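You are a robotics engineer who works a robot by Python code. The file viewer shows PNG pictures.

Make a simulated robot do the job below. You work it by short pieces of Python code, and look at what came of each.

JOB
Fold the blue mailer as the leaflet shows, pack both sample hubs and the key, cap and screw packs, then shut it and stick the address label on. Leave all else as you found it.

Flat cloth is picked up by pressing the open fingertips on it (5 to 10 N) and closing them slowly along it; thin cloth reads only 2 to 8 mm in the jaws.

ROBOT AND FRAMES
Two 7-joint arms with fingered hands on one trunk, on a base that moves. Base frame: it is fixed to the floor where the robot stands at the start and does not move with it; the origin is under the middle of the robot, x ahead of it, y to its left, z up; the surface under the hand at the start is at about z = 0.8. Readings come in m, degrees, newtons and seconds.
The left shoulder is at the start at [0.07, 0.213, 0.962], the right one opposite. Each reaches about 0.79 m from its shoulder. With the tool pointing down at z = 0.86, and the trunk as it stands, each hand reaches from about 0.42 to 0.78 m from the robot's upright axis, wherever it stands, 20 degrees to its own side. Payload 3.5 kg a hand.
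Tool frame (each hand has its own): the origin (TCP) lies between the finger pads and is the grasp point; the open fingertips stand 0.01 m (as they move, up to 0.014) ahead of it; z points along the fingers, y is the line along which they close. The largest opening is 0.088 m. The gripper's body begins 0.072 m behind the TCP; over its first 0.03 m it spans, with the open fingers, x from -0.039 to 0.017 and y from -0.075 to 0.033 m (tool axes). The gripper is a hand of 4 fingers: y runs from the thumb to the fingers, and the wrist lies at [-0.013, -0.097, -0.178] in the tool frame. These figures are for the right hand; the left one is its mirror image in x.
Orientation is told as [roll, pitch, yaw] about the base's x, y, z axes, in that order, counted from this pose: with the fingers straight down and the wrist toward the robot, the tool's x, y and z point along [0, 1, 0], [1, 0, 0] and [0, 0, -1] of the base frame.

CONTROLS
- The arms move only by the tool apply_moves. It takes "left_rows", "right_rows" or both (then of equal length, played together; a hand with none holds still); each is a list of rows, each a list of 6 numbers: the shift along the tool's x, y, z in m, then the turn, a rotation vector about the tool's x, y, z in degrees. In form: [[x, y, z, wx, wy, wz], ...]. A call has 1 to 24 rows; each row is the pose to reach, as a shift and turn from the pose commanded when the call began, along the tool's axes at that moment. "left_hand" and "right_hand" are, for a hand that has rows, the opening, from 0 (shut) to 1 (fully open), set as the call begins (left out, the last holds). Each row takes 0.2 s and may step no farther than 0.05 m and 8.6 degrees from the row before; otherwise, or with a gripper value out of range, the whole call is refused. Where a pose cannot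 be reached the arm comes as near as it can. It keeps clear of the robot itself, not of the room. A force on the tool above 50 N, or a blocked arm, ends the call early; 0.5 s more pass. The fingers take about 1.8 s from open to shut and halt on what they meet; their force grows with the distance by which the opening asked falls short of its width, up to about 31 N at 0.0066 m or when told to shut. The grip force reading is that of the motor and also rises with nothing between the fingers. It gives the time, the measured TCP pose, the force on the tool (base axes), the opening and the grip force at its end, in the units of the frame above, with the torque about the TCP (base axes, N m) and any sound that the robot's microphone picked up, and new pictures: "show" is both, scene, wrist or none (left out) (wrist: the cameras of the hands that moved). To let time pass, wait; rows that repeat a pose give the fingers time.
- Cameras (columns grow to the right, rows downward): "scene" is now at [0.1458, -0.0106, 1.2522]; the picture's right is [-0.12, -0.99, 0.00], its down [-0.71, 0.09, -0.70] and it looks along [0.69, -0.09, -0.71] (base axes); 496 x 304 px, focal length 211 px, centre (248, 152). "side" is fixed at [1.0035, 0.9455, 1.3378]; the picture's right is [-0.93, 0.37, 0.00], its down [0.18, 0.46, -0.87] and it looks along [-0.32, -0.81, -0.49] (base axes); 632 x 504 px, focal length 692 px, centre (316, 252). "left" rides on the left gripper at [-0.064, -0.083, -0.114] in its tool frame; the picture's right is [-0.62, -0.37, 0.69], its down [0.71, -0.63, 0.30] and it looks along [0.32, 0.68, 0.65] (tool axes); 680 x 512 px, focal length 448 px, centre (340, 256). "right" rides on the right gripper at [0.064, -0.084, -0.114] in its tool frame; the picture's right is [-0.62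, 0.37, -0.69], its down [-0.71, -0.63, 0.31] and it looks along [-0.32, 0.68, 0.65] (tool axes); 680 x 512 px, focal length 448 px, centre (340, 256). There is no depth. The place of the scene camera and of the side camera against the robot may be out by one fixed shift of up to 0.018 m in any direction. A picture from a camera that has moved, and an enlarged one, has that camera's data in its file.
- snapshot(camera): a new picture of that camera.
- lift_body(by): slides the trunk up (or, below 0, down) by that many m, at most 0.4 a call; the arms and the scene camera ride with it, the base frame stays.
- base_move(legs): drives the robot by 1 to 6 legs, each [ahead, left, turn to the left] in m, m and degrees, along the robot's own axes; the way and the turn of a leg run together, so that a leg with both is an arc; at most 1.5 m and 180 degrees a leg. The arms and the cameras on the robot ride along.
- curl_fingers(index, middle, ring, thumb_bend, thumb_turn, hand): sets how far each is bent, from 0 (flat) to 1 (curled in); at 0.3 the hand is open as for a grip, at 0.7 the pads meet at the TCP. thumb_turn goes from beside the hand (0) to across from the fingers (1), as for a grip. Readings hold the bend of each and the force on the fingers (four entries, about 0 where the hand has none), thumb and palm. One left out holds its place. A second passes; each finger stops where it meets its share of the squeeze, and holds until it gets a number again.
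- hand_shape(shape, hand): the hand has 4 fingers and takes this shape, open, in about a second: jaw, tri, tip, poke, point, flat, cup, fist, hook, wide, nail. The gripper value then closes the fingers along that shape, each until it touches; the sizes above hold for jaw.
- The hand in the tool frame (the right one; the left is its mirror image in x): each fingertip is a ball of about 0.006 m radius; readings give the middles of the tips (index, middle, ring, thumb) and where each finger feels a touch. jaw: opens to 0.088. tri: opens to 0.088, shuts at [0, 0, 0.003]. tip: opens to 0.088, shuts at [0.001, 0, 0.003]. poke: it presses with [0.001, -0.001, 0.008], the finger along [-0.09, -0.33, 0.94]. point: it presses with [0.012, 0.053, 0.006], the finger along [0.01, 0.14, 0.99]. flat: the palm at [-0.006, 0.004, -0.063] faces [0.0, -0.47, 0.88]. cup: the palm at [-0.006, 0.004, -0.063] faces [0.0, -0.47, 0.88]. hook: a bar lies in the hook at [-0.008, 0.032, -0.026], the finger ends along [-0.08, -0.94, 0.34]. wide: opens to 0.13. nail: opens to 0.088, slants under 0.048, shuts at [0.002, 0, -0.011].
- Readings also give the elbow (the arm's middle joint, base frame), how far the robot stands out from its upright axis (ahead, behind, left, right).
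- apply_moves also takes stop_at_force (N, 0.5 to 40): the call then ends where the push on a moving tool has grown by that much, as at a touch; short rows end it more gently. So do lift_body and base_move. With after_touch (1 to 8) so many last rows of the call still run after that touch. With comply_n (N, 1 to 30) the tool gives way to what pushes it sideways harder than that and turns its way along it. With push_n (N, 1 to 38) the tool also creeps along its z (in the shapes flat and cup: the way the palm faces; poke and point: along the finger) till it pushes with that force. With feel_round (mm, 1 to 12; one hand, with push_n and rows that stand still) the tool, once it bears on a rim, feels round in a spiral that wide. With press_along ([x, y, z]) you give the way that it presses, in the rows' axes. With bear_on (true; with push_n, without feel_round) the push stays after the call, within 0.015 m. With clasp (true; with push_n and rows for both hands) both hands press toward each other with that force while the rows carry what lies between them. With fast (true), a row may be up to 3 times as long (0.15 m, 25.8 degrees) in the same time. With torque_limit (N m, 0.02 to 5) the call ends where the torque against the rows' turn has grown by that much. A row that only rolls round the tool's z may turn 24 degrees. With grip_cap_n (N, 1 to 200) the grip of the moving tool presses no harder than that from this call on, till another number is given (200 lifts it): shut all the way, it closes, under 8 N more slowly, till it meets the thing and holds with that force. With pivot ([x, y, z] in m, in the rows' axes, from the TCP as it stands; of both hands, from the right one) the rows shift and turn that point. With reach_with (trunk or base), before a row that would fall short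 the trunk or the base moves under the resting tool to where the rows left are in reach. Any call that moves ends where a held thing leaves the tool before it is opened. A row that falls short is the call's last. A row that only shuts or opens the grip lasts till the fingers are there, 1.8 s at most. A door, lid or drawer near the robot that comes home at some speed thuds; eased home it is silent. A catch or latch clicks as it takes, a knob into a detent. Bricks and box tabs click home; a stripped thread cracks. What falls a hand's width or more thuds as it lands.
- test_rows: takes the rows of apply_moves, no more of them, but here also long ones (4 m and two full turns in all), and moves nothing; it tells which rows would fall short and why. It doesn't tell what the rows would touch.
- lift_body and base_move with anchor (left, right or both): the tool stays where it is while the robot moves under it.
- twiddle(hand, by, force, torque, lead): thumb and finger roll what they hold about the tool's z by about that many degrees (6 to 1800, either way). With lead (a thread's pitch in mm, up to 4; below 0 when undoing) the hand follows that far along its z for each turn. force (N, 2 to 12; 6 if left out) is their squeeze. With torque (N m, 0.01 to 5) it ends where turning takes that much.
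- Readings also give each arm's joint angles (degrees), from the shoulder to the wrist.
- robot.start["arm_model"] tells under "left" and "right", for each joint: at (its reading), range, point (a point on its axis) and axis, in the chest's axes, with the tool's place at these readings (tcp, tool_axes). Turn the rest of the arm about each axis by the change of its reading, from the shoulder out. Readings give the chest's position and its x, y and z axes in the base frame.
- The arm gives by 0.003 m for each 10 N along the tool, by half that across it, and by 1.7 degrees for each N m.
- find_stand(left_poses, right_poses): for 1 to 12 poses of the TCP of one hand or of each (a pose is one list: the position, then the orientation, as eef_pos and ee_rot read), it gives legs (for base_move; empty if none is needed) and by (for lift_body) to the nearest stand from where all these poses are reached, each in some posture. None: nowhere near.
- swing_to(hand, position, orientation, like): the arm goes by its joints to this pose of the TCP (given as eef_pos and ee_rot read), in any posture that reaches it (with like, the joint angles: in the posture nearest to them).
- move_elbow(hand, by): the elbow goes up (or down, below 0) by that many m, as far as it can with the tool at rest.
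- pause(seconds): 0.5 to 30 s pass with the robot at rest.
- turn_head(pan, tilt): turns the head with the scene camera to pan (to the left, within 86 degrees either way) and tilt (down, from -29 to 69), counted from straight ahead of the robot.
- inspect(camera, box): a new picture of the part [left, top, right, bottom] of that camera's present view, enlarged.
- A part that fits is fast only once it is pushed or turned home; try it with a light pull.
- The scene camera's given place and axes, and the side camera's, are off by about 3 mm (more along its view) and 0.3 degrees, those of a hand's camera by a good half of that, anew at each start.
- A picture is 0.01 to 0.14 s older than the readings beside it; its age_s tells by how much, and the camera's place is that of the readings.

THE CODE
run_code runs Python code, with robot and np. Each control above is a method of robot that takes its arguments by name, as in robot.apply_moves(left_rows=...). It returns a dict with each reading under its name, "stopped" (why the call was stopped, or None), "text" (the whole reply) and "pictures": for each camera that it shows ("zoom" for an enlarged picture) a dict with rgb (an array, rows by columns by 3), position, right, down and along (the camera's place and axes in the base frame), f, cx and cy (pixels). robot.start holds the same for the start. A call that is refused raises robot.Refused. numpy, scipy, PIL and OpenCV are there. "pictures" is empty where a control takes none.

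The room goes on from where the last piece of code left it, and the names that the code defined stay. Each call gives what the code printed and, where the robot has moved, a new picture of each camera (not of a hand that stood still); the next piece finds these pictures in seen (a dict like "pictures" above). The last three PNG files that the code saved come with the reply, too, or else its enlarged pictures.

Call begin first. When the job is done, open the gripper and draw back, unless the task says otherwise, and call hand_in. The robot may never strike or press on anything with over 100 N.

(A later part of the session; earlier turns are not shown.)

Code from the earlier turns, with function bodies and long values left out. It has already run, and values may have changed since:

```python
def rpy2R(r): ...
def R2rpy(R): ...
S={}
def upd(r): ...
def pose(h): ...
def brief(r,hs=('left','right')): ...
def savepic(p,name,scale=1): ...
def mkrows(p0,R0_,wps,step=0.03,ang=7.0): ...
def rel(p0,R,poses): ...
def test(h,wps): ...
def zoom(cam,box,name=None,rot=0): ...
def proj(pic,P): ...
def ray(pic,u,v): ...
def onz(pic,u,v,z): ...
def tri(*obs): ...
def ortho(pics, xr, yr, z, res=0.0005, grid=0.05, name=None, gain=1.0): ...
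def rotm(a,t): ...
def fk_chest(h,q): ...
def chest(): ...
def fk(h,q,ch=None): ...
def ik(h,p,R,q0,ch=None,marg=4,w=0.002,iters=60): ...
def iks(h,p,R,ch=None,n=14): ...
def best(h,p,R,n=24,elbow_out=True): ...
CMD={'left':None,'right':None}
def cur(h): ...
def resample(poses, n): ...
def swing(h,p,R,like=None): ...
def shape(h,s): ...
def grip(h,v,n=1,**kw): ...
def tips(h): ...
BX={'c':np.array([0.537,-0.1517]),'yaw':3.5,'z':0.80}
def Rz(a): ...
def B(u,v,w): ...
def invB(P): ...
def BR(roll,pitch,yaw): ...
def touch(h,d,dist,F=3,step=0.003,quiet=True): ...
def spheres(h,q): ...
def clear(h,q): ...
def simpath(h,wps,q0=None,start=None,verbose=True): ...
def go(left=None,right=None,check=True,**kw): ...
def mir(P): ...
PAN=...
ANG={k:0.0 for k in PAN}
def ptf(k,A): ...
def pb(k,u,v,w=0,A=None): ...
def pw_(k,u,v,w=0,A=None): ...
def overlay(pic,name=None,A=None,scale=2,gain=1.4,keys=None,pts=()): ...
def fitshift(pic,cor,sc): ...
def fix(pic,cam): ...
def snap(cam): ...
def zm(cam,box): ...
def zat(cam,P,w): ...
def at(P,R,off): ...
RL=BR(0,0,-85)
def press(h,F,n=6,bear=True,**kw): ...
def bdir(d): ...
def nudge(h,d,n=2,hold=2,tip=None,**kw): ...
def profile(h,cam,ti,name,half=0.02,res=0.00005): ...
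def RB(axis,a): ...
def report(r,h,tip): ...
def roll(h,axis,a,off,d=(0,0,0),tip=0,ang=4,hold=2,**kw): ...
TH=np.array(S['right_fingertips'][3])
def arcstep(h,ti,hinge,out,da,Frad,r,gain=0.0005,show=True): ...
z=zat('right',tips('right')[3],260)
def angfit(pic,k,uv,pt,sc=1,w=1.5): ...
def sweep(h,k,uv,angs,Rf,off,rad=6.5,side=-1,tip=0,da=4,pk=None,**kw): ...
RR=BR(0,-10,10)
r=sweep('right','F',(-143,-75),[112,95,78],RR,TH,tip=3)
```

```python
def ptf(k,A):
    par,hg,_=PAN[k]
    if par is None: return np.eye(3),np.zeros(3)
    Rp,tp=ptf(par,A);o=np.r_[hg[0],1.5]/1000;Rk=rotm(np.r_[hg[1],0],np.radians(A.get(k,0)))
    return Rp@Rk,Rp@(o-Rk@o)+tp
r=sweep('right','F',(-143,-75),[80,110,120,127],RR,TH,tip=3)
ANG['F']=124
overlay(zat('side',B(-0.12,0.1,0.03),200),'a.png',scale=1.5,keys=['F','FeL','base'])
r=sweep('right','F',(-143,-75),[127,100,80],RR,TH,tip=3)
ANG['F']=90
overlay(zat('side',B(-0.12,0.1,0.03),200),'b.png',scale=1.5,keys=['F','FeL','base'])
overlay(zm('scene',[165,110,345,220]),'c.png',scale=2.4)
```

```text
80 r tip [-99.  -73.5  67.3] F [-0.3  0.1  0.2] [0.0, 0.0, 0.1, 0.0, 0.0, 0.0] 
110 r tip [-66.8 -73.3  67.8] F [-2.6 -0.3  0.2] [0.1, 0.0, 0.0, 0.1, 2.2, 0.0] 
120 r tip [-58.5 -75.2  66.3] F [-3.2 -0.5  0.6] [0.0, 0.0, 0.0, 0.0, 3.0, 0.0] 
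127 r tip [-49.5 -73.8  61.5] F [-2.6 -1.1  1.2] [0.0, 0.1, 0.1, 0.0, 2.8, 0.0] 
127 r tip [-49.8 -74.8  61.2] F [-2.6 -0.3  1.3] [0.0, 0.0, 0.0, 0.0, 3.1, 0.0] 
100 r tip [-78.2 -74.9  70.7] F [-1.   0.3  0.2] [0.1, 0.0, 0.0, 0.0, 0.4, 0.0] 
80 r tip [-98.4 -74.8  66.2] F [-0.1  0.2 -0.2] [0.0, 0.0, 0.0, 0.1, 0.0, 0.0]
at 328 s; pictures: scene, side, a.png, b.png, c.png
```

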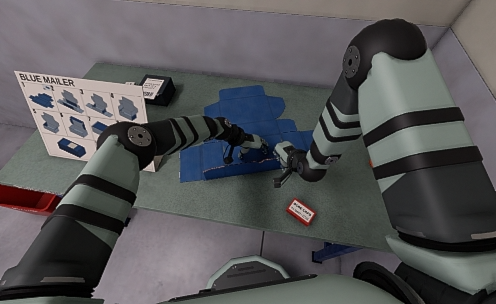

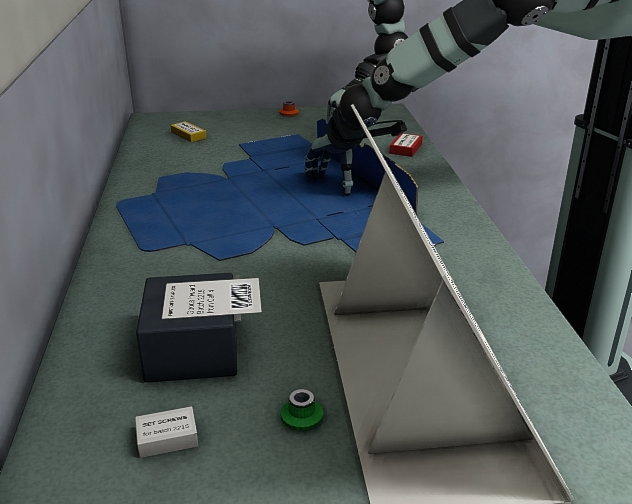

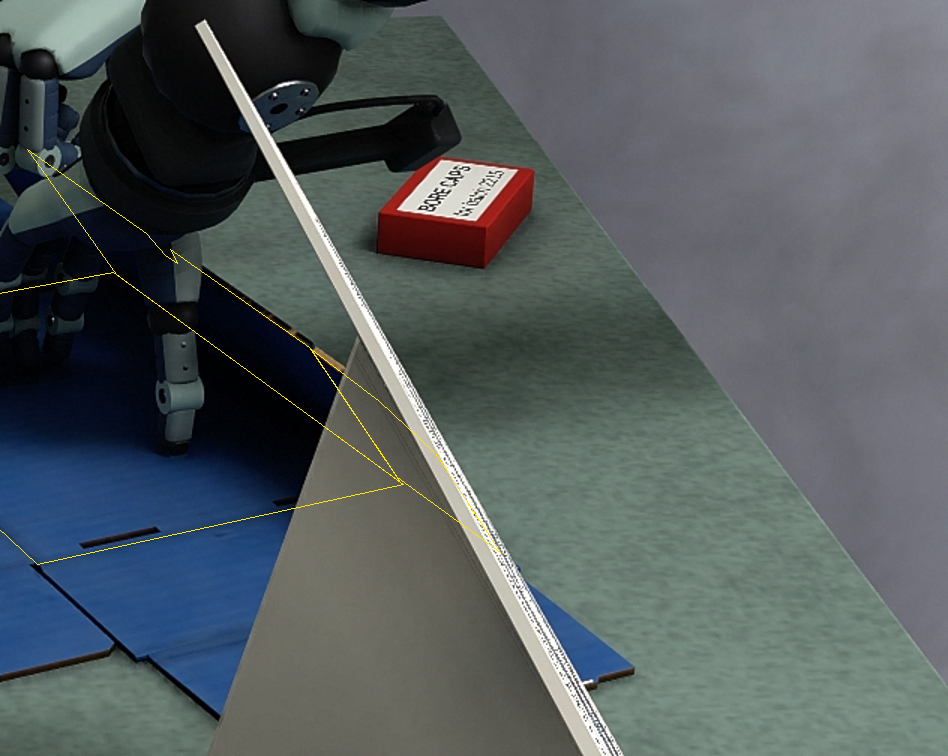

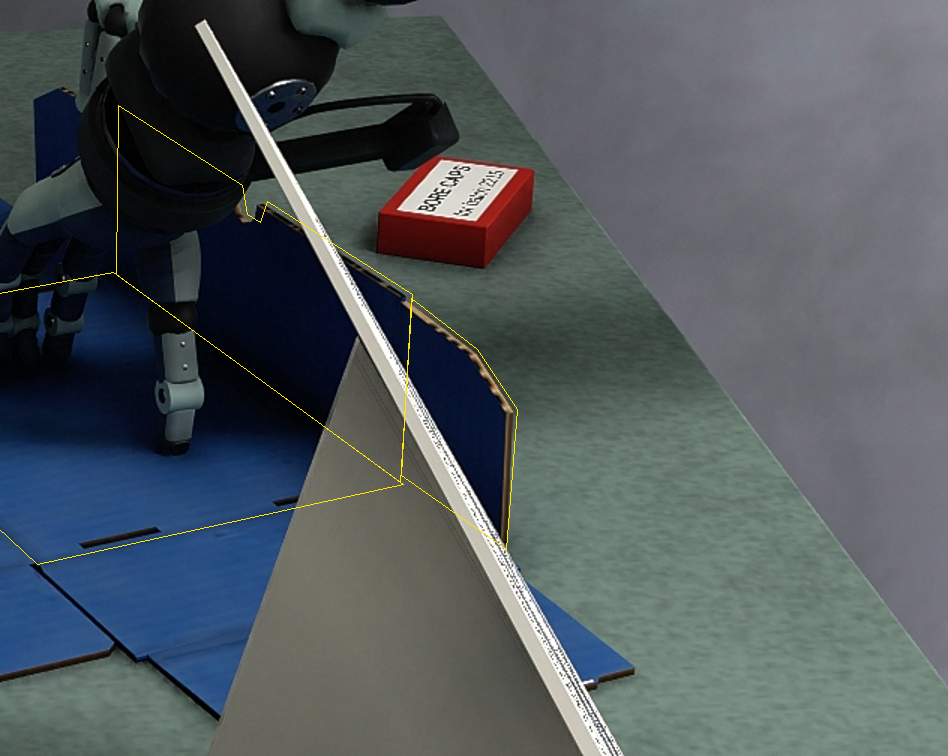

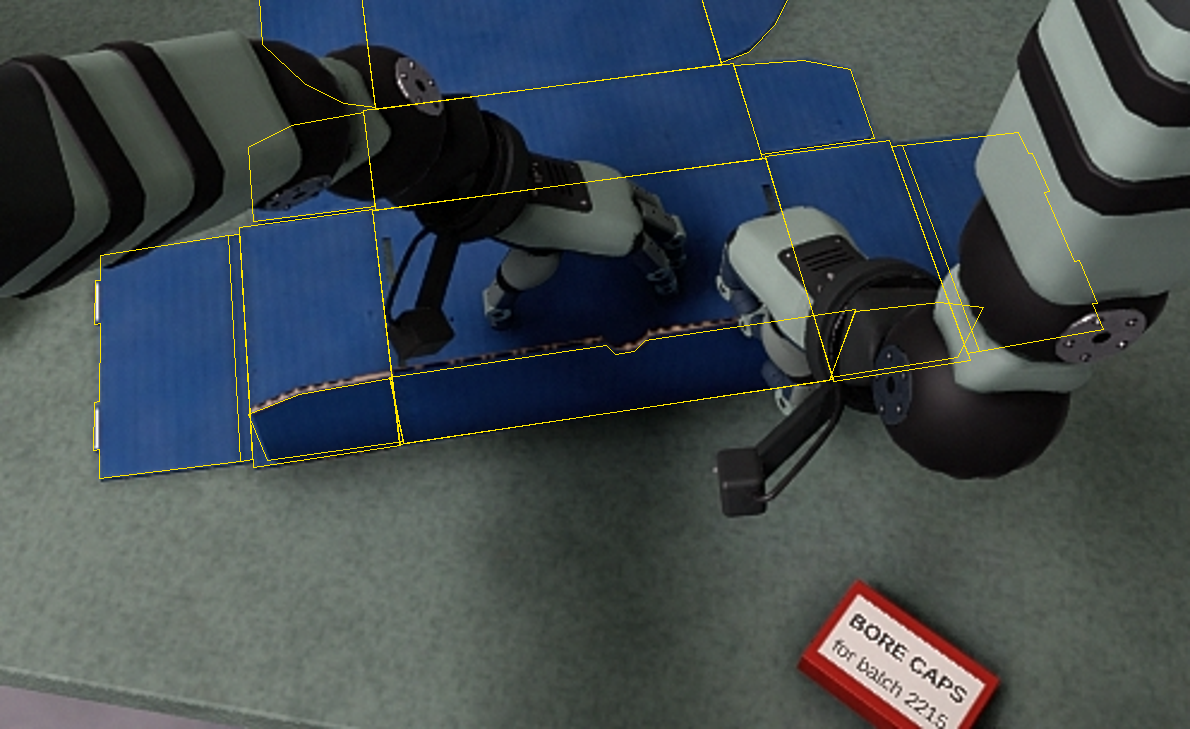

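```python
ANG['F']=92
go(right=[at(B(-0.105,-0.085,0.12),RR,TH),at(B(-0.03,-0.22,0.14),BR(0,0,20),TH)],left=[(B(-0.005,0.01,0.13),RL),(B(-0.02,0.05,0.14),BR(0,0,-30))],meas=True)
shape('right','flat');r=upd(robot.pause(seconds=0.6));print(S['right_fingertips'])
MID=np.array(S['right_fingertips'][1]);IXF=np.array(S['right_fingertips'][0])
def withchest(dx,dz,f):
    old=S['chest position'];S['chest position']=list(np.array(old)+[dx,0,dz])
    try: f()
    finally: S['chest position']=old
def tr():
    for h,w in (('left',[(B(-0.079,-0.06,0.13),BR(0,0,0)),(B(-0.079,-0.06,0.06),BR(0,0,0)),(B(0.0,0.0,0.13),RL),(B(0.0,0.0,0.01),RL),(B(-0.03,0.18,0.01),RL)]),
      ('right',[at(B(0.21,-0.2,0.06),BR(0,-12,60),MID),at(B(0.225,-0.16,0.007),BR(0,-12,60),MID),at(B(0.09,-0.16,0.15),BR(0,-12,80),MID),at(B(0.03,-0.10,0.08),BR(0,-12,90),MID)])):
        q=ik(h,*cur(h),S[h+'_joint angles'])[0];simpath(h,w,q0=q)
for dx,dz in((0,0),(0.05,0),(0.08,0),(0.05,-0.06)):
    print(dx,dz);withchest(dx,dz,tr)
```

```text
t 333.0 stopped: None
  left [0.5206, -0.1016, 0.9305] [0.6, 1.3, -25.5] F [0.2, -0.8, -0.2] gap 0.0857 ff [0.0, 0.1, 0.0, 0.0, 0.0, 0.0] q [108.8, 5.2, 52.9, 95.9, 36.4, 16.5, -29.7]
  right [0.5571, -0.3612, 0.928] [0.1, 0.0, 24.4] F [-0.2, -1.0, -0.2] gap 0.0132 ff [0.1, 0.0, 0.0, 0.0, 0.0, 0.1] q [124.9, 14.7, -18.1, 100.4, -30.5, 6.1, -37.0]
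   left joints allow a turn about the tool's z of: [120.0, -60.0] | right joints allow a turn about the tool's z of: [280.0, -210.0] | stops so far: 1
[[0.0093, 0.0809, -0.02], [-0.0084, 0.0887, -0.0164], [-0.0265, 0.082, -0.0199], [0.0334, 0.0485, -0.0396]]
0 0
left sim err 0.000 jointmargin 1 {'rwall': 0.392, 'bwall': 0.392, 'leaf': 0.081, 'table': 0.055} [  90.   25.   44.   76.    9.  -25. -109.]
right sim err 0.210 jointmargin 1 {'rwall': 0.182, 'bwall': 0.211, 'leaf': 0.396, 'table': 0.029} [  75.   28.   48.   25.   -4.  -78. -117.]
0.05 0
left sim err 0.005 jointmargin 1 {'rwall': 0.392, 'bwall': 0.392, 'leaf': 0.079, 'table': 0.055} [  88.   34.   50.   90.   16.  -15. -114.]
right sim err 0.154 jointmargin 7 {'rwall': 0.171, 'bwall': 0.183, 'leaf': 0.444, 'table': 0.037} [  88.   41.   39.   58.   -3.  -61. -120.]
0.08 0
left sim err 0.012 jointmargin 1 {'rwall': 0.401, 'bwall': 0.392, 'leaf': 0.077, 'table': 0.055} [  91.   35.   45.   98.   12.  -10. -112.]
right sim err 0.171 jointmargin 1 {'rwall': 0.15, 'bwall': 0.173, 'leaf': 0.398, 'table': 0.002} [  92.   46.   38.   69.    1.  -55. -125.]
0.05 -0.06
left sim err 0.005 jointmargin 1 {'rwall': 0.395, 'bwall': 0.392, 'leaf': 0.079, 'table': 0.055} [  96.   38.   54.   98.   23.  -15. -111.]
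right sim err 0.086 jointmargin 9 {'rwall': 0.158, 'bwall': 0.178, 'leaf': 0.457, 'table': 0.01} [ 100.   44.   34.   68.   -2.  -60. -117.]
at 335 s; pictures: scene, right, left, side
```

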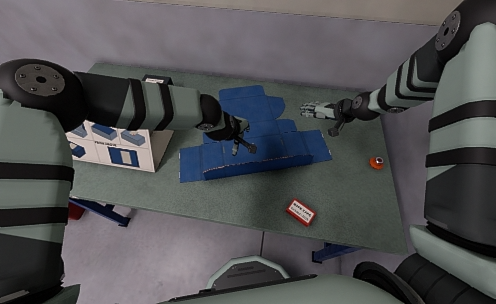

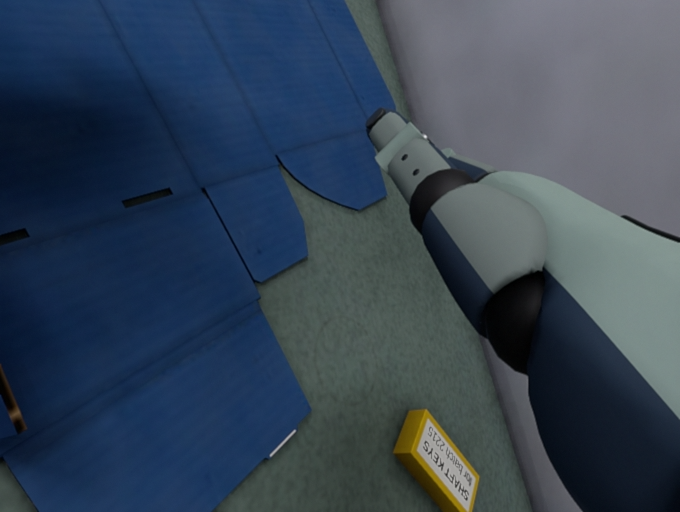

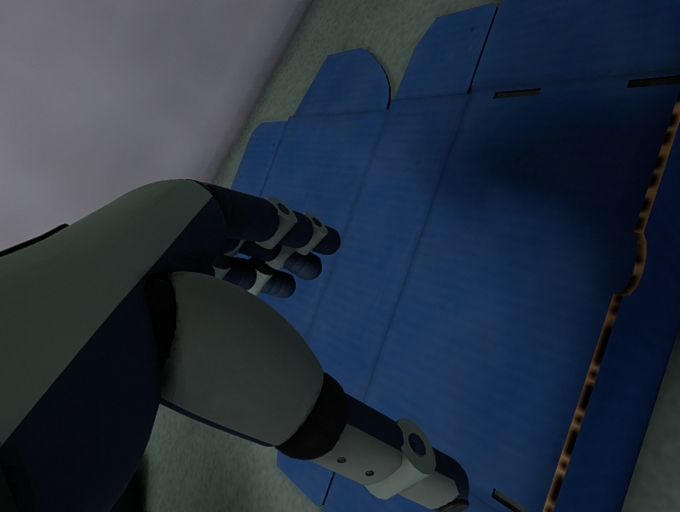

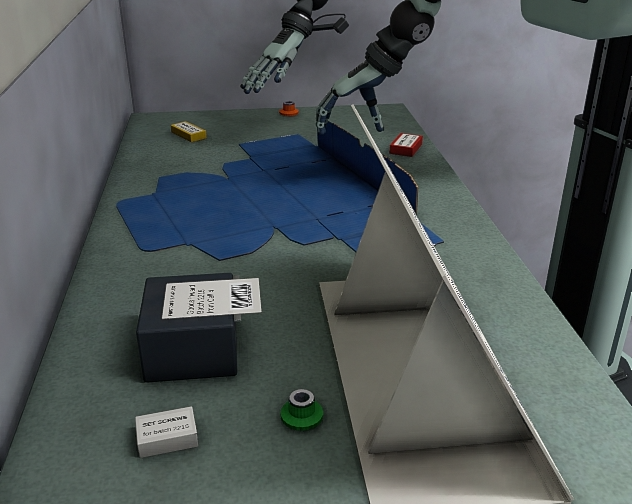

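```python
def P6(pr): return [float(x) for x in np.r_[pr[0],R2rpy(pr[1])]]
for yaw in (40,50,60):
    rp=[at(B(0.21,-0.2,0.06),BR(0,-12,yaw),MID),at(B(0.225,-0.155,0.007),BR(0,-12,yaw),MID),at(B(0.19,-0.155,0.10),BR(0,-12,yaw),MID),at(B(0.09,-0.16,0.15),BR(0,-12,80),MID)]
    lp=[(B(-0.079,-0.06,0.09),BR(0,0,0)),(B(-0.079,-0.06,0.06),BR(0,0,0)),(B(0.0,0.0,0.01),RL)]
    f=robot.find_stand(left_poses=[P6(x) for x in lp],right_poses=[P6(x) for x in rp]);print(yaw,f['text'])
    for p,R in rp:
        w=p+R@np.array([-0.013,-0.097,-0.178]);print('  wrist',w,np.linalg.norm(w-[0.085,-0.31,1.22]))
```

```text
40 legs: [[0.15, -0.075, 0.0], [0.0, 0.0, 15.0]]
by: 0.0
  wrist [ 0.6205 -0.4883  0.9795] 0.613488254828501
  wrist [ 0.6319 -0.4423  0.9265] 0.6346534614776449
  wrist [ 0.597  -0.445   1.0195] 0.5662244818705725
  wrist [ 0.6319 -0.5184  1.0695] 0.6043196095810726
50 legs: [[0.15, -0.075, 0.0], [0.0, 0.0, 15.0]]
by: 0.0
  wrist [ 0.6495 -0.5121  0.9795] 0.646023013734528
  wrist [ 0.6609 -0.4661  0.9265] 0.6650106445510495
  wrist [ 0.6261 -0.4688  1.0195] 0.598470989826652
  wrist [ 0.6319 -0.5184  1.0695] 0.6043196095810726
60 legs: [[0.075, -0.15, 0.0], [0.0, 0.0, 15.0]]
by: -0.2
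  wrist [ 0.6822 -0.5305  0.9795] 0.6805300177726079
  wrist [ 0.6937 -0.4845  0.9265] 0.6979059063083065
  wrist [ 0.6588 -0.4872  1.0195] 0.6331014695502193
  wrist [ 0.6319 -0.5184  1.0695] 0.6043196095810726
at 335 s; pictures: scene, side
```

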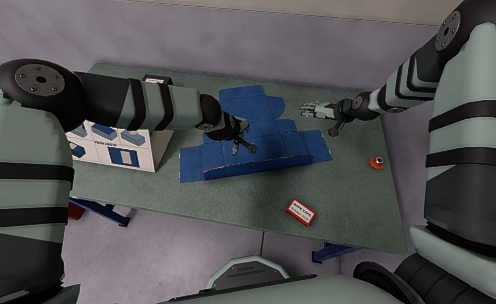

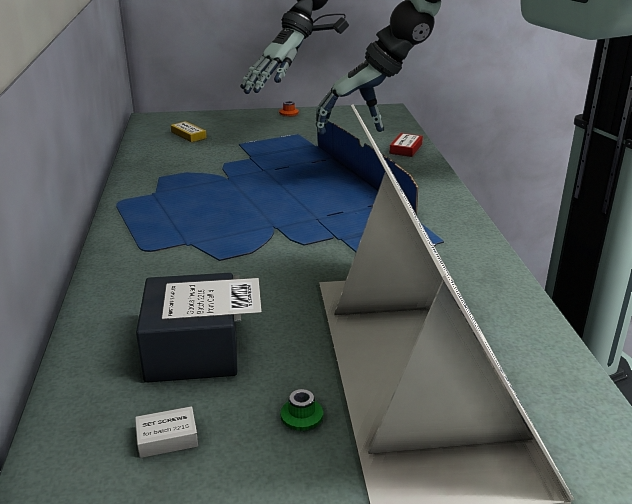

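```python
r=upd(robot.base_move(legs=[[0.10,0.0,0.0]],anchor='both'));brief(r);print(S['robot x, y, heading'],S['chest position'],S['right_elbow'],S['left_elbow'])
CMD['left']=CMD['right']=None
r=upd(robot.turn_head(pan=-8,tilt=62))
rp=[at(B(0.20,-0.21,0.06),BR(0,-12,45),MID),at(B(0.225,-0.155,0.007),BR(0,-12,45),MID),at(B(0.19,-0.155,0.10),BR(0,-12,55),MID),at(B(0.09,-0.16,0.15),BR(0,-12,80),MID),at(B(0.03,-0.10,0.08),BR(0,-12,90),MID)]
lp=[(B(-0.079,-0.05,0.13),BR(0,8,0)),(B(-0.079,-0.05,0.06),BR(0,8,0)),(B(-0.079,-0.05,0.10),BR(0,8,0)),(B(0.0,0.0,0.13),RL),(B(0.0,0.0,0.01),RL)]
print(test('right',rp));print(test('left',lp))
simpath('right',rp);simpath('left',lp)
```

```text
t 337.6 stopped: None
  left [0.5193, -0.1007, 0.93] [0.6, 1.3, -25.5] F [-0.3, 0.5, -0.1] gap 0.0857 ff [0.0, 0.0, 0.0, 0.0, 0.0, 0.1] q [112.8, 3.2, 55.3, 117.3, 45.0, 29.1, -10.9]
  right [0.5556, -0.3608, 0.929] [0.0, -0.1, 24.6] F [0.7, -1.8, 0.2] gap 0.0002 ff [0.1, 0.0, 0.1, 0.0, 0.0, 0.0] q [132.1, 18.2, -25.4, 123.1, -36.5, 16.8, -53.1]
   stops so far: 1
[0.0979, -0.0922, 3.3] [0.1035, -0.0898, 1.2198] [0.4079, -0.3879, 1.385] [0.4357, 0.1356, 1.3199]
every row is in reach
right fingertips at the last pose, as now bent (base frame): [[0.565, -0.258, 0.882], [0.584, -0.248, 0.88], [0.602, -0.254, 0.882], [0.543, -0.297, 0.895]]
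every row is in reach
left fingertips at the last pose, as now bent (base frame): [[0.549, -0.201, 0.809], [0.563, -0.2, 0.807], [0.577, -0.198, 0.811], [0.539, -0.103, 0.81]]
right sim err 0.000 jointmargin 3 {'rwall': 0.143, 'bwall': 0.178, 'leaf': 0.492, 'table': 0.017} [ 89.  25. -18.  54. -80. -30. -71.]
left sim err 0.004 jointmargin 1 {'rwall': 0.41, 'bwall': 0.392, 'leaf': 0.141, 'table': 0.055} [ 84.   7.  57.  81.  19.  -5. -98.]
at 339 s; pictures: scene, side
```

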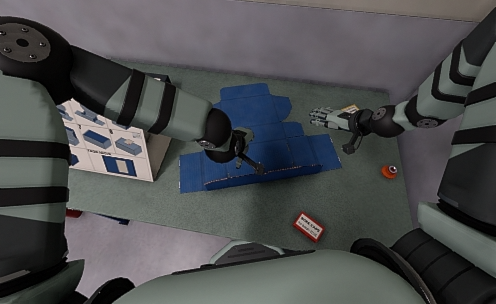

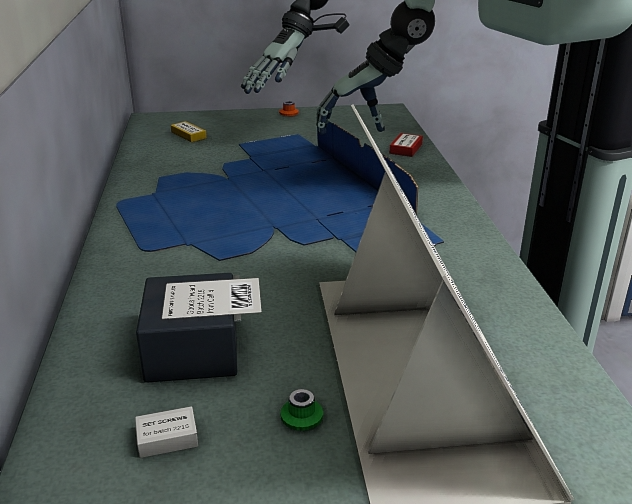

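```python
r=upd(robot.move_elbow(hand='right',by=-0.05));print(S['right_elbow'],S['right_joint angles'],clear('right',S['right_joint angles']))
Rg=BR(0,3,0)
print(test('left',[(B(-0.077,-0.05,0.12),Rg),(B(-0.077,-0.05,0.06),Rg)]))
Rf=BR(0,-12,48)
go(left=[(B(-0.077,-0.05,0.115),Rg),(B(-0.077,-0.05,0.062),Rg)],right=[at(B(0.19,-0.21,0.08),Rf,MID),at(B(0.205,-0.20,0.04),Rf,MID)],left_hand=0.4,meas=True)
overlay(snap('left'),'a.png',scale=1.5);overlay(snap('right'),'b.png',scale=1.5)
```

```text
[0.4495, -0.2851, 1.3398] [117.5, -3.3, -46.0, 121.2, -66.2, 23.2, -44.4] {'rwall': np.float64(0.23666445285826498), 'bwall': np.float64(0.3319965744967549), 'leaf': np.float64(0.5149649827019293), 'table': np.float64(0.17708238046647898)}
left hand would fall short: row 1, 2 (row 1: joint 2, 5 at its end (1 is at the shoulder); short by 0.009 m and 2.0 degrees; another posture of the arm reaches the last pose; with reach_with the robot looks for a place from which the rows are in reach)
left fingertips at the last pose, as now bent (base frame): [[0.523, -0.209, 0.856], [0.523, -0.195, 0.854], [0.522, -0.181, 0.858], [0.424, -0.212, 0.862]]
left sim err 0.011 jointmargin 1 {'rwall': 0.413, 'bwall': 0.439, 'leaf': 0.249, 'table': 0.105} [ 85. -22.  70.  87.  83.  36.  23.]
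Traceback (most recent call last):
  File "code46", line 6, in <module>
    go(left=[(B(-0.077,-0.05,0.115),Rg),(B(-0.077,-0.05,0.062),Rg)],right=[at(B(0.19,-0.21,0.08),Rf,MID),at(B(0.205,-0.20,0.04),Rf,MID)],left_hand=0.4,meas=True)
    ~~^^^^^^^^^^^^^^^^^^^^^^^^^^^^^^^^^^^^^^^^^^^^^^^^^^^^^^^^^^^^^^^^^^^^^^^^^^^^^^^^^^^^^^^^^^^^^^^^^^^^^^^^^^^^^^^^^^^^^^^^^^^^^^^^^^^^^^^^^^^^^^^^^^^^^^^^^^^
  File "code18", line 35, in go
    simpath(h,w);raise RuntimeError('clearance/reach '+h)
                 ^^^^^^^^^^^^^^^^^^^^^^^^^^^^^^^^^^^^^^^^
RuntimeError: clearance/reach left
at 340 s; pictures: scene, side
```

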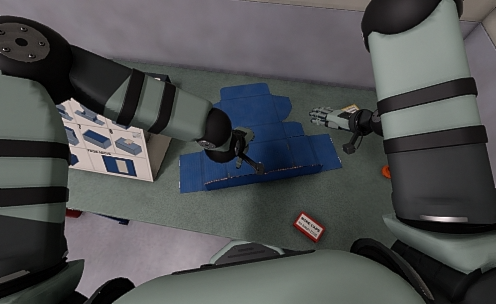

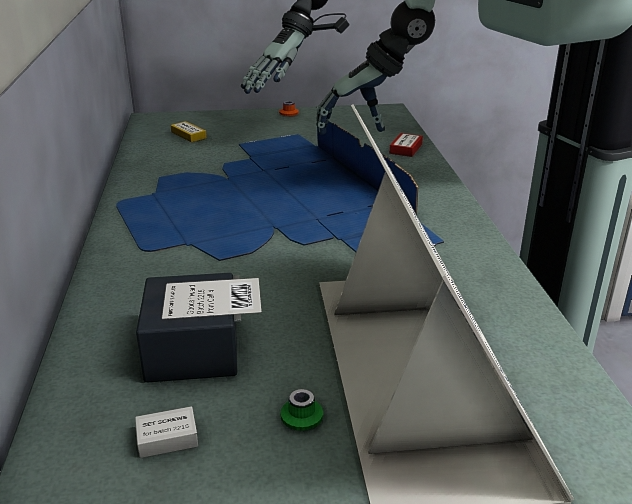

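```python
pR=at(B(0.17,-0.21,0.17),Rf,MID)
go(right=[pR],meas=True)
o=iks('right',*pR,n=20)
for a,q,e in o[:6]: print(round(a),np.round(q),np.round(e,2),round(clear('right',q)['rwall'],3))
o=[x for x in o if clear('right',x[1])['rwall']>0.09 and x[1][2]>5]
swing('right',*pR,like=o[0][1])
Rg=BR(-22,0,0)
print(test('left',[(B(-0.077,-0.04,0.12),Rg),(B(-0.077,-0.05,0.06),Rg)]));simpath('left',[(B(-0.077,-0.04,0.12),Rg),(B(-0.077,-0.05,0.06),Rg)])
```

```text
t 341.5 stopped: None
  right [0.6727, -0.4063, 0.9353] [-0.1, -12.0, 52.5] F [-0.6, 0.2, -0.3] gap 0.0002 ff [0.1, 0.0, 0.0, 0.0, 0.0, 0.0] q [108.4, 27.0, -29.1, 67.4, -69.9, -9.5, -48.6]
   right joints allow a turn about the tool's z of: [240.0, -20.0] | stops so far: 1
61 [109.  60.  35.  79.   3. -33. -97.] [ 0.36 -0.54  1.25] 0.111
60 [  94.   66.   65.   77.   24.  -31. -111.] [ 0.34 -0.55  1.22] 0.097
56 [114.  56.  22.  79.  -9. -33. -89.] [ 0.37 -0.53  1.26] 0.124
54 [116.  51.  13.  78. -20. -32. -82.] [ 0.38 -0.52  1.27] 0.138
50 [116.  45.   2.  76. -34. -29. -73.] [ 0.39 -0.5   1.28] 0.16
46 [  78.   66.   90.   75.   38.  -28. -121.] [ 0.34 -0.55  1.19] 0.096
t 343.9 stopped: None
  right [0.6743, -0.4088, 0.937] [0.1, -11.8, 52.7] F [0.2, -0.5, -0.7] gap 0.0002 ff [0.1, 0.1, 0.0, 0.1, 0.0, 0.0] q [110.8, 60.0, 33.1, 79.0, 2.0, -33.4, -96.6]
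   stops so far: 1
every row is in reach
left fingertips at the last pose, as now bent (base frame): [[0.523, -0.208, 0.86], [0.523, -0.196, 0.853], [0.522, -0.181, 0.851], [0.423, -0.211, 0.859]]
left sim err 0.000 jointmargin 4 {'rwall': 0.449, 'bwall': 0.44, 'leaf': 0.252, 'table': 0.096} [ 95. -19.  55. 105.  59.  46.  42.]
at 344 s; pictures: scene, right, side
```

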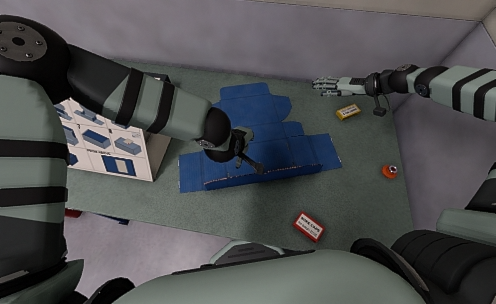

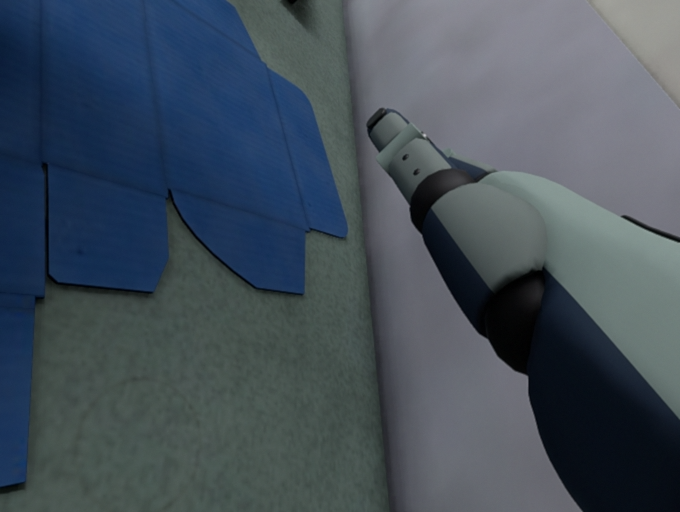

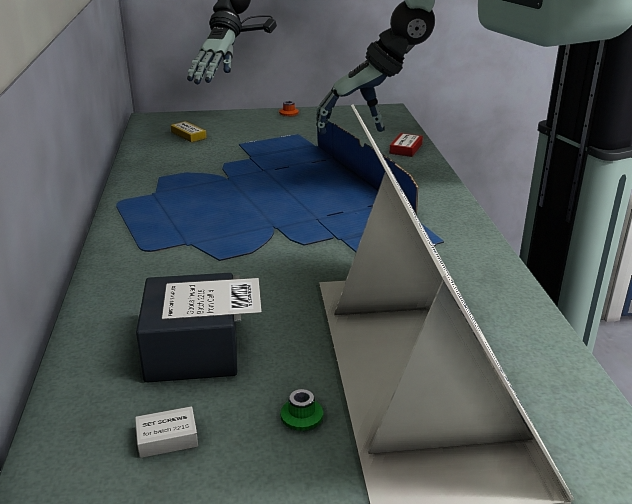

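```python
Rf=BR(0,-9,50)
go(left=[(B(-0.077,-0.04,0.12),Rg),(B(-0.077,-0.05,0.062),Rg)],right=[at(B(0.20,-0.21,0.08),Rf,MID),at(B(0.205,-0.195,0.02),Rf,MID)],left_hand=0.4,meas=True)
overlay(snap('left'),'a.png',scale=1.5)
r=grip('left',0.0,6,grip_cap_n=18);brief(r,('left',));print(invB(tips('left')))
overlay(snap('right'),'b.png',scale=1.5,pts=tips('right'))
```

```text
t 346.8 stopped: None
  left [0.4737, -0.2091, 0.8624] [-21.9, 0.0, 4.3] F [-0.2, -0.1, -1.0] gap 0.0354 ff [0.0, 0.0, 0.0, 0.0, 0.1, 0.0] q [89.9, -15.3, 60.0, 104.0, 63.2, 49.5, 37.4]
  right [0.7117, -0.3942, 0.7879] [-0.3, -9.3, 54.2] F [0.5, 0.0, 0.4] gap 0.0002 ff [0.0, 0.1, 0.1, 0.1, 0.0, 0.0] q [71.1, 39.7, 48.5, 38.3, -14.6, -41.9, -90.8]
   left joints allow a turn about the tool's z of: [50.0, -30.0] | right joints allow a turn about the tool's z of: [140.0, -10.0] | stops so far: 1
t 349.3 stopped: None
  left [0.4738, -0.2091, 0.8623] [-21.9, -0.1, 4.3] F [1.1, -0.2, 0.2] gap 0.0 ff [11.4, 4.4, 2.9, 0.1, 18.4, 0.0] q [89.9, -15.3, 60.0, 104.1, 63.1, 49.5, 37.3]
   left joints allow a turn about the tool's z of: [50.0, -30.0] | stops so far: 1
[[-0.0757 -0.0591  0.0614]
 [-0.0747 -0.0445  0.0566]
 [-0.0747 -0.0308  0.0529]
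 [-0.0842 -0.0547  0.0598]]
at 349 s; pictures: scene, right, left, side, a.png, b.png
```

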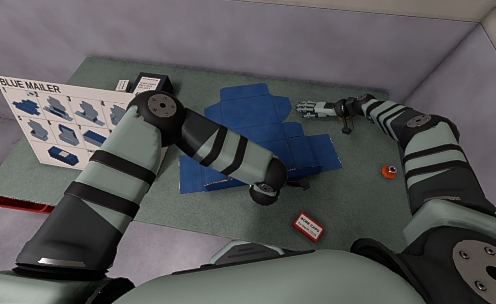

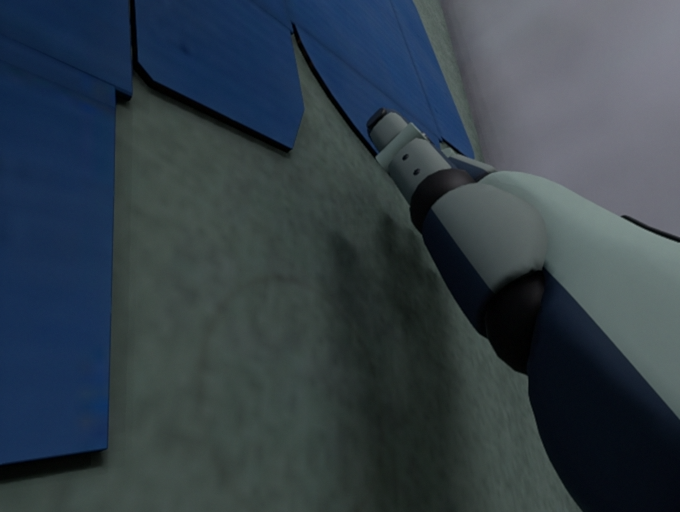

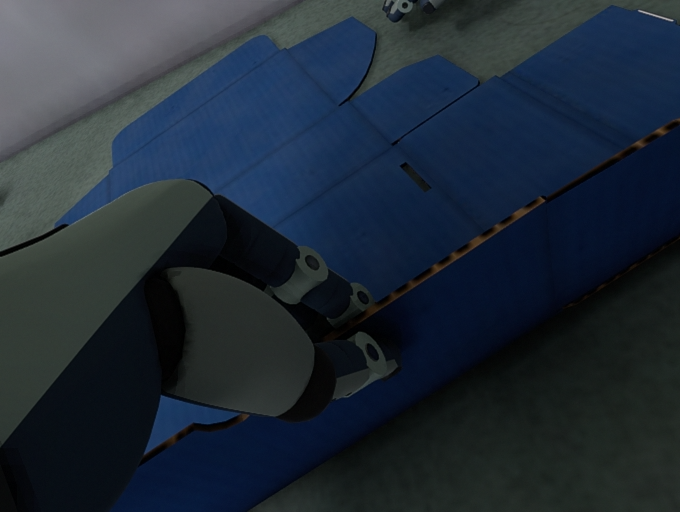

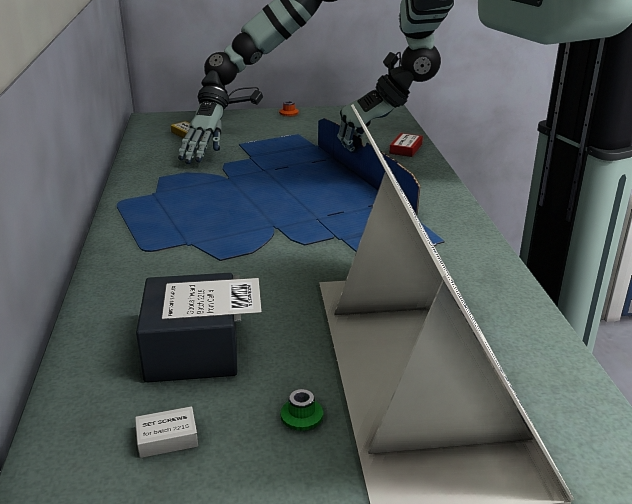

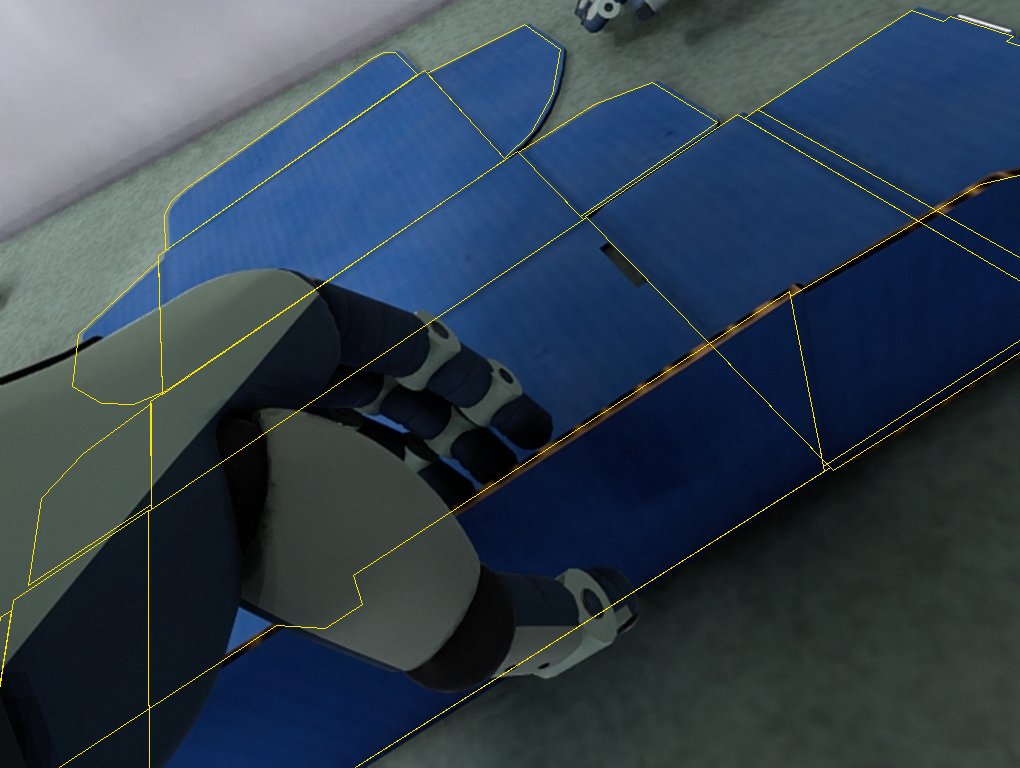

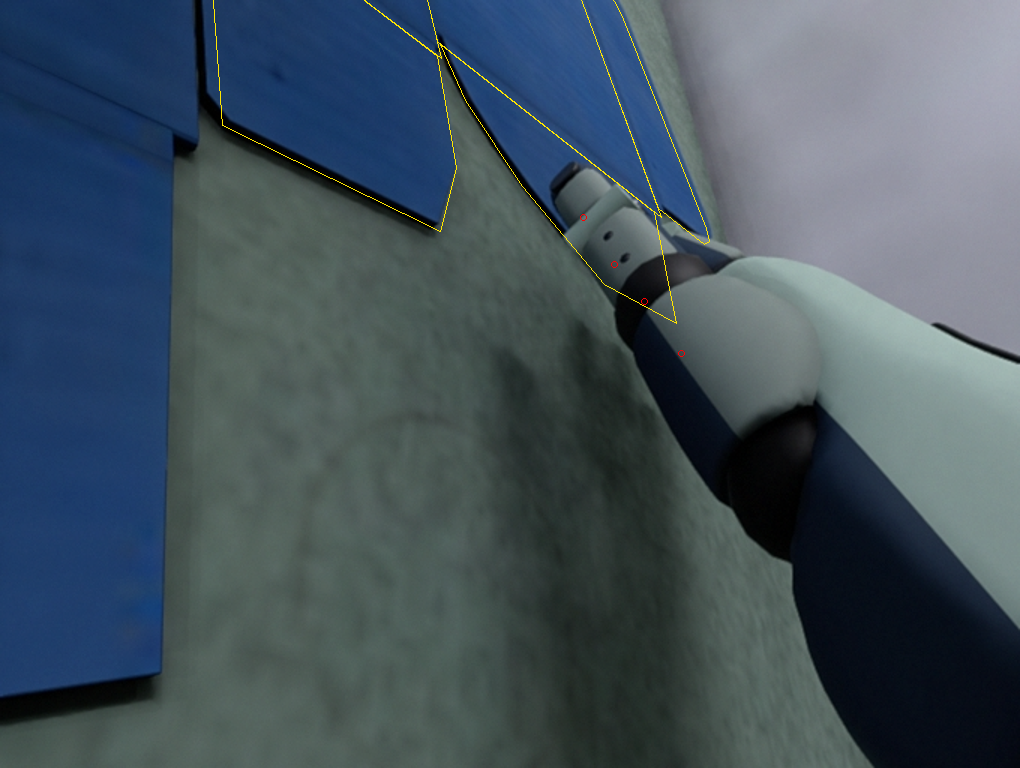

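```python
def about(pr,pt,axis,a):
    Q=RB(axis,a);o=B(*pt);return (o+Q@(pr[0]-o),Q@pr[1])
CMD['left']=None;L0=pose('left')
go(left=[about(L0,(0.071,0.279,0),(-0.853,0.521,0),a) for a in (1.5,3,4.5)],step=0.005,hold=2)
overlay(snap('right'),'b.png',scale=1.5,pts=tips('right'))
overlay(zat('side',B(0.2,-0.17,0.01),130),'a.png',scale=1.5,pts=tips('right'))
```

```text
t 351.0 stopped: None
  left [0.4769, -0.201, 0.8904] [-26.2, 2.1, 4.3] F [-1.0, -0.2, -0.8] gap 0.0 ff [11.4, 4.3, 2.8, 0.0, 18.4, 0.0] q [93.6, -9.5, 62.5, 110.2, 59.1, 48.4, 36.0]
   left joints allow a turn about the tool's z of: [180.0, -70.0] | stops so far: 1
at 351 s; pictures: scene, left, side, b.png, a.png
```

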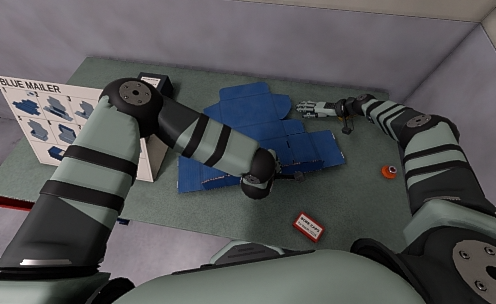

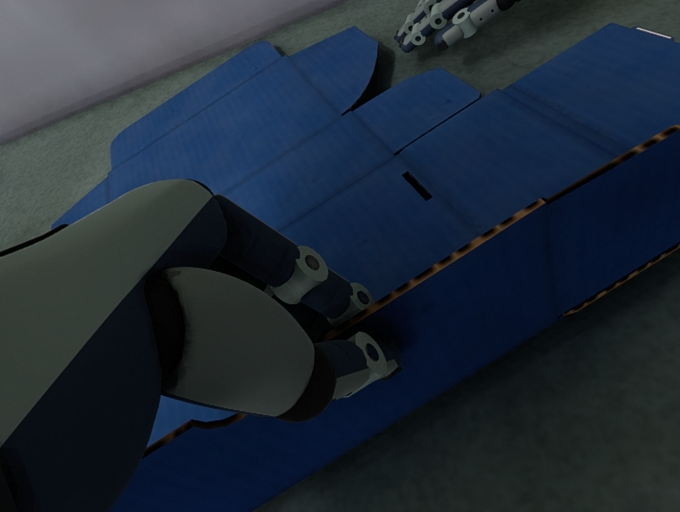

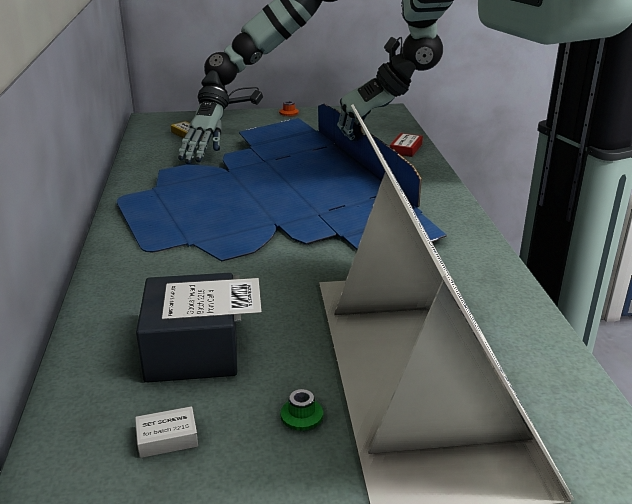

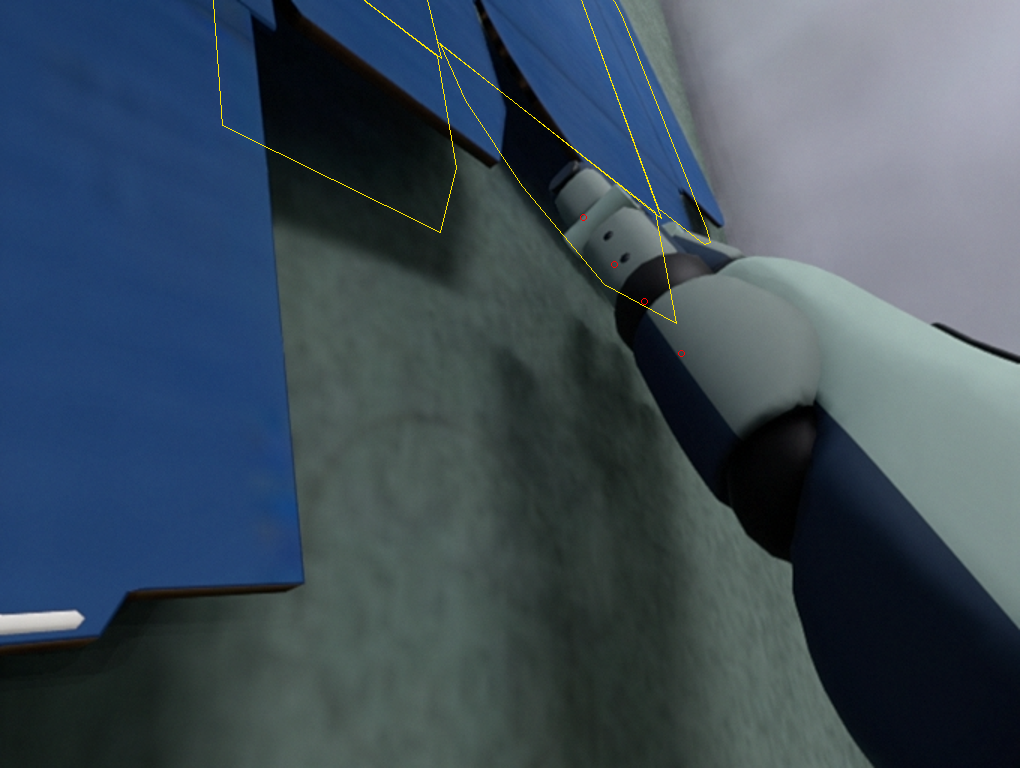

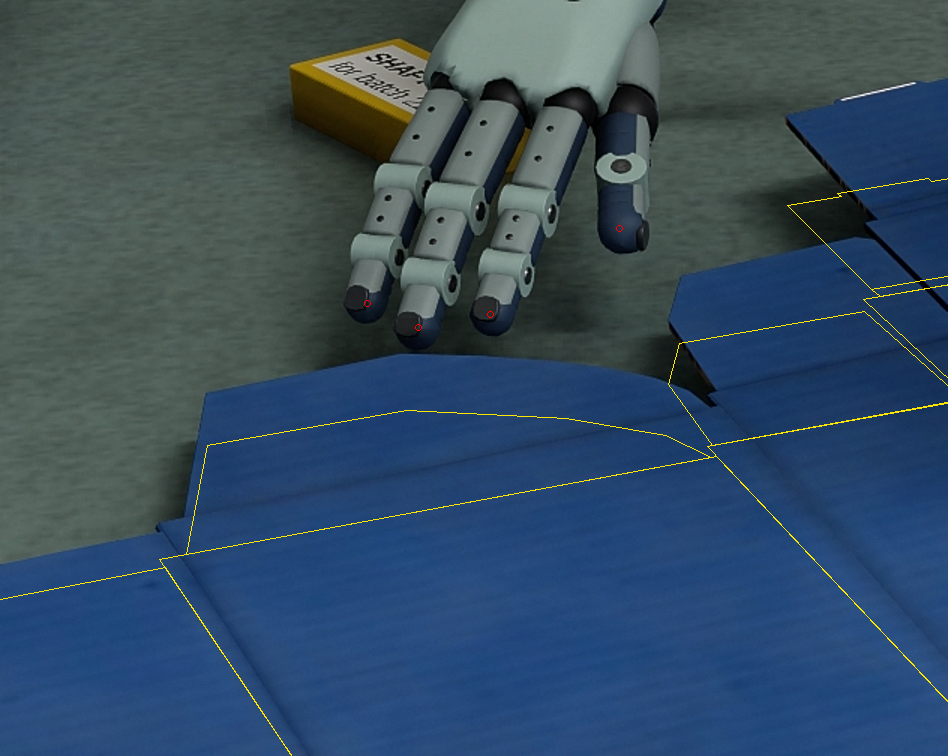

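```python
r=go(right=[at(B(0.21,-0.19,0.0085),Rf,MID),at(B(0.228,-0.163,0.0085),Rf,MID)],step=0.006,hold=2,meas=True,quiet=True);report(r,'right',1)
r=go(right=[at(B(0.232,-0.152,0.014),Rf,MID)],step=0.005,hold=2,quiet=True);report(r,'right',1)
overlay(zat('side',B(0.2,-0.17,0.01),130),'a.png',scale=1.5,pts=tips('right'))
go(left=[about(L0,(0.071,0.279,0),(-0.853,0.521,0),a) for a in (3,1.5,0.1)],step=0.005,hold=2)
report(r,'right',1)
overlay(zat('side',B(0.2,-0.17,0.01),130),'b.png',scale=1.5,pts=tips('right'))
```

```text
r tip [ 227.9 -163.8    8.5] F [-0.1  0.3 -0.4] [0.0, 0.0, 0.0, 0.1, 0.1, 0.0] 
r tip [ 231.2 -152.4   12.8] F [-0.4  0.  -0.4] [0.1, 0.1, 0.0, 0.0, 0.1, 0.1] 
t 355.9 stopped: None
  left [0.4725, -0.2065, 0.8621] [-22.2, -0.2, 4.6] F [0.2, -0.9, 1.7] gap 0.0 ff [13.2, 3.5, 1.6, 0.0, 18.6, 0.1] q [89.1, -14.6, 60.7, 104.5, 64.0, 50.5, 37.2]
   left joints allow a turn about the tool's z of: [50.0, -30.0] | stops so far: 1
r tip [ 231.3 -151.9   13.2] F [-0.4  0.  -0.4] [0.1, 0.1, 0.0, 0.0, 0.1, 0.1]
at 356 s; pictures: scene, right, left, side, a.png, b.png
```

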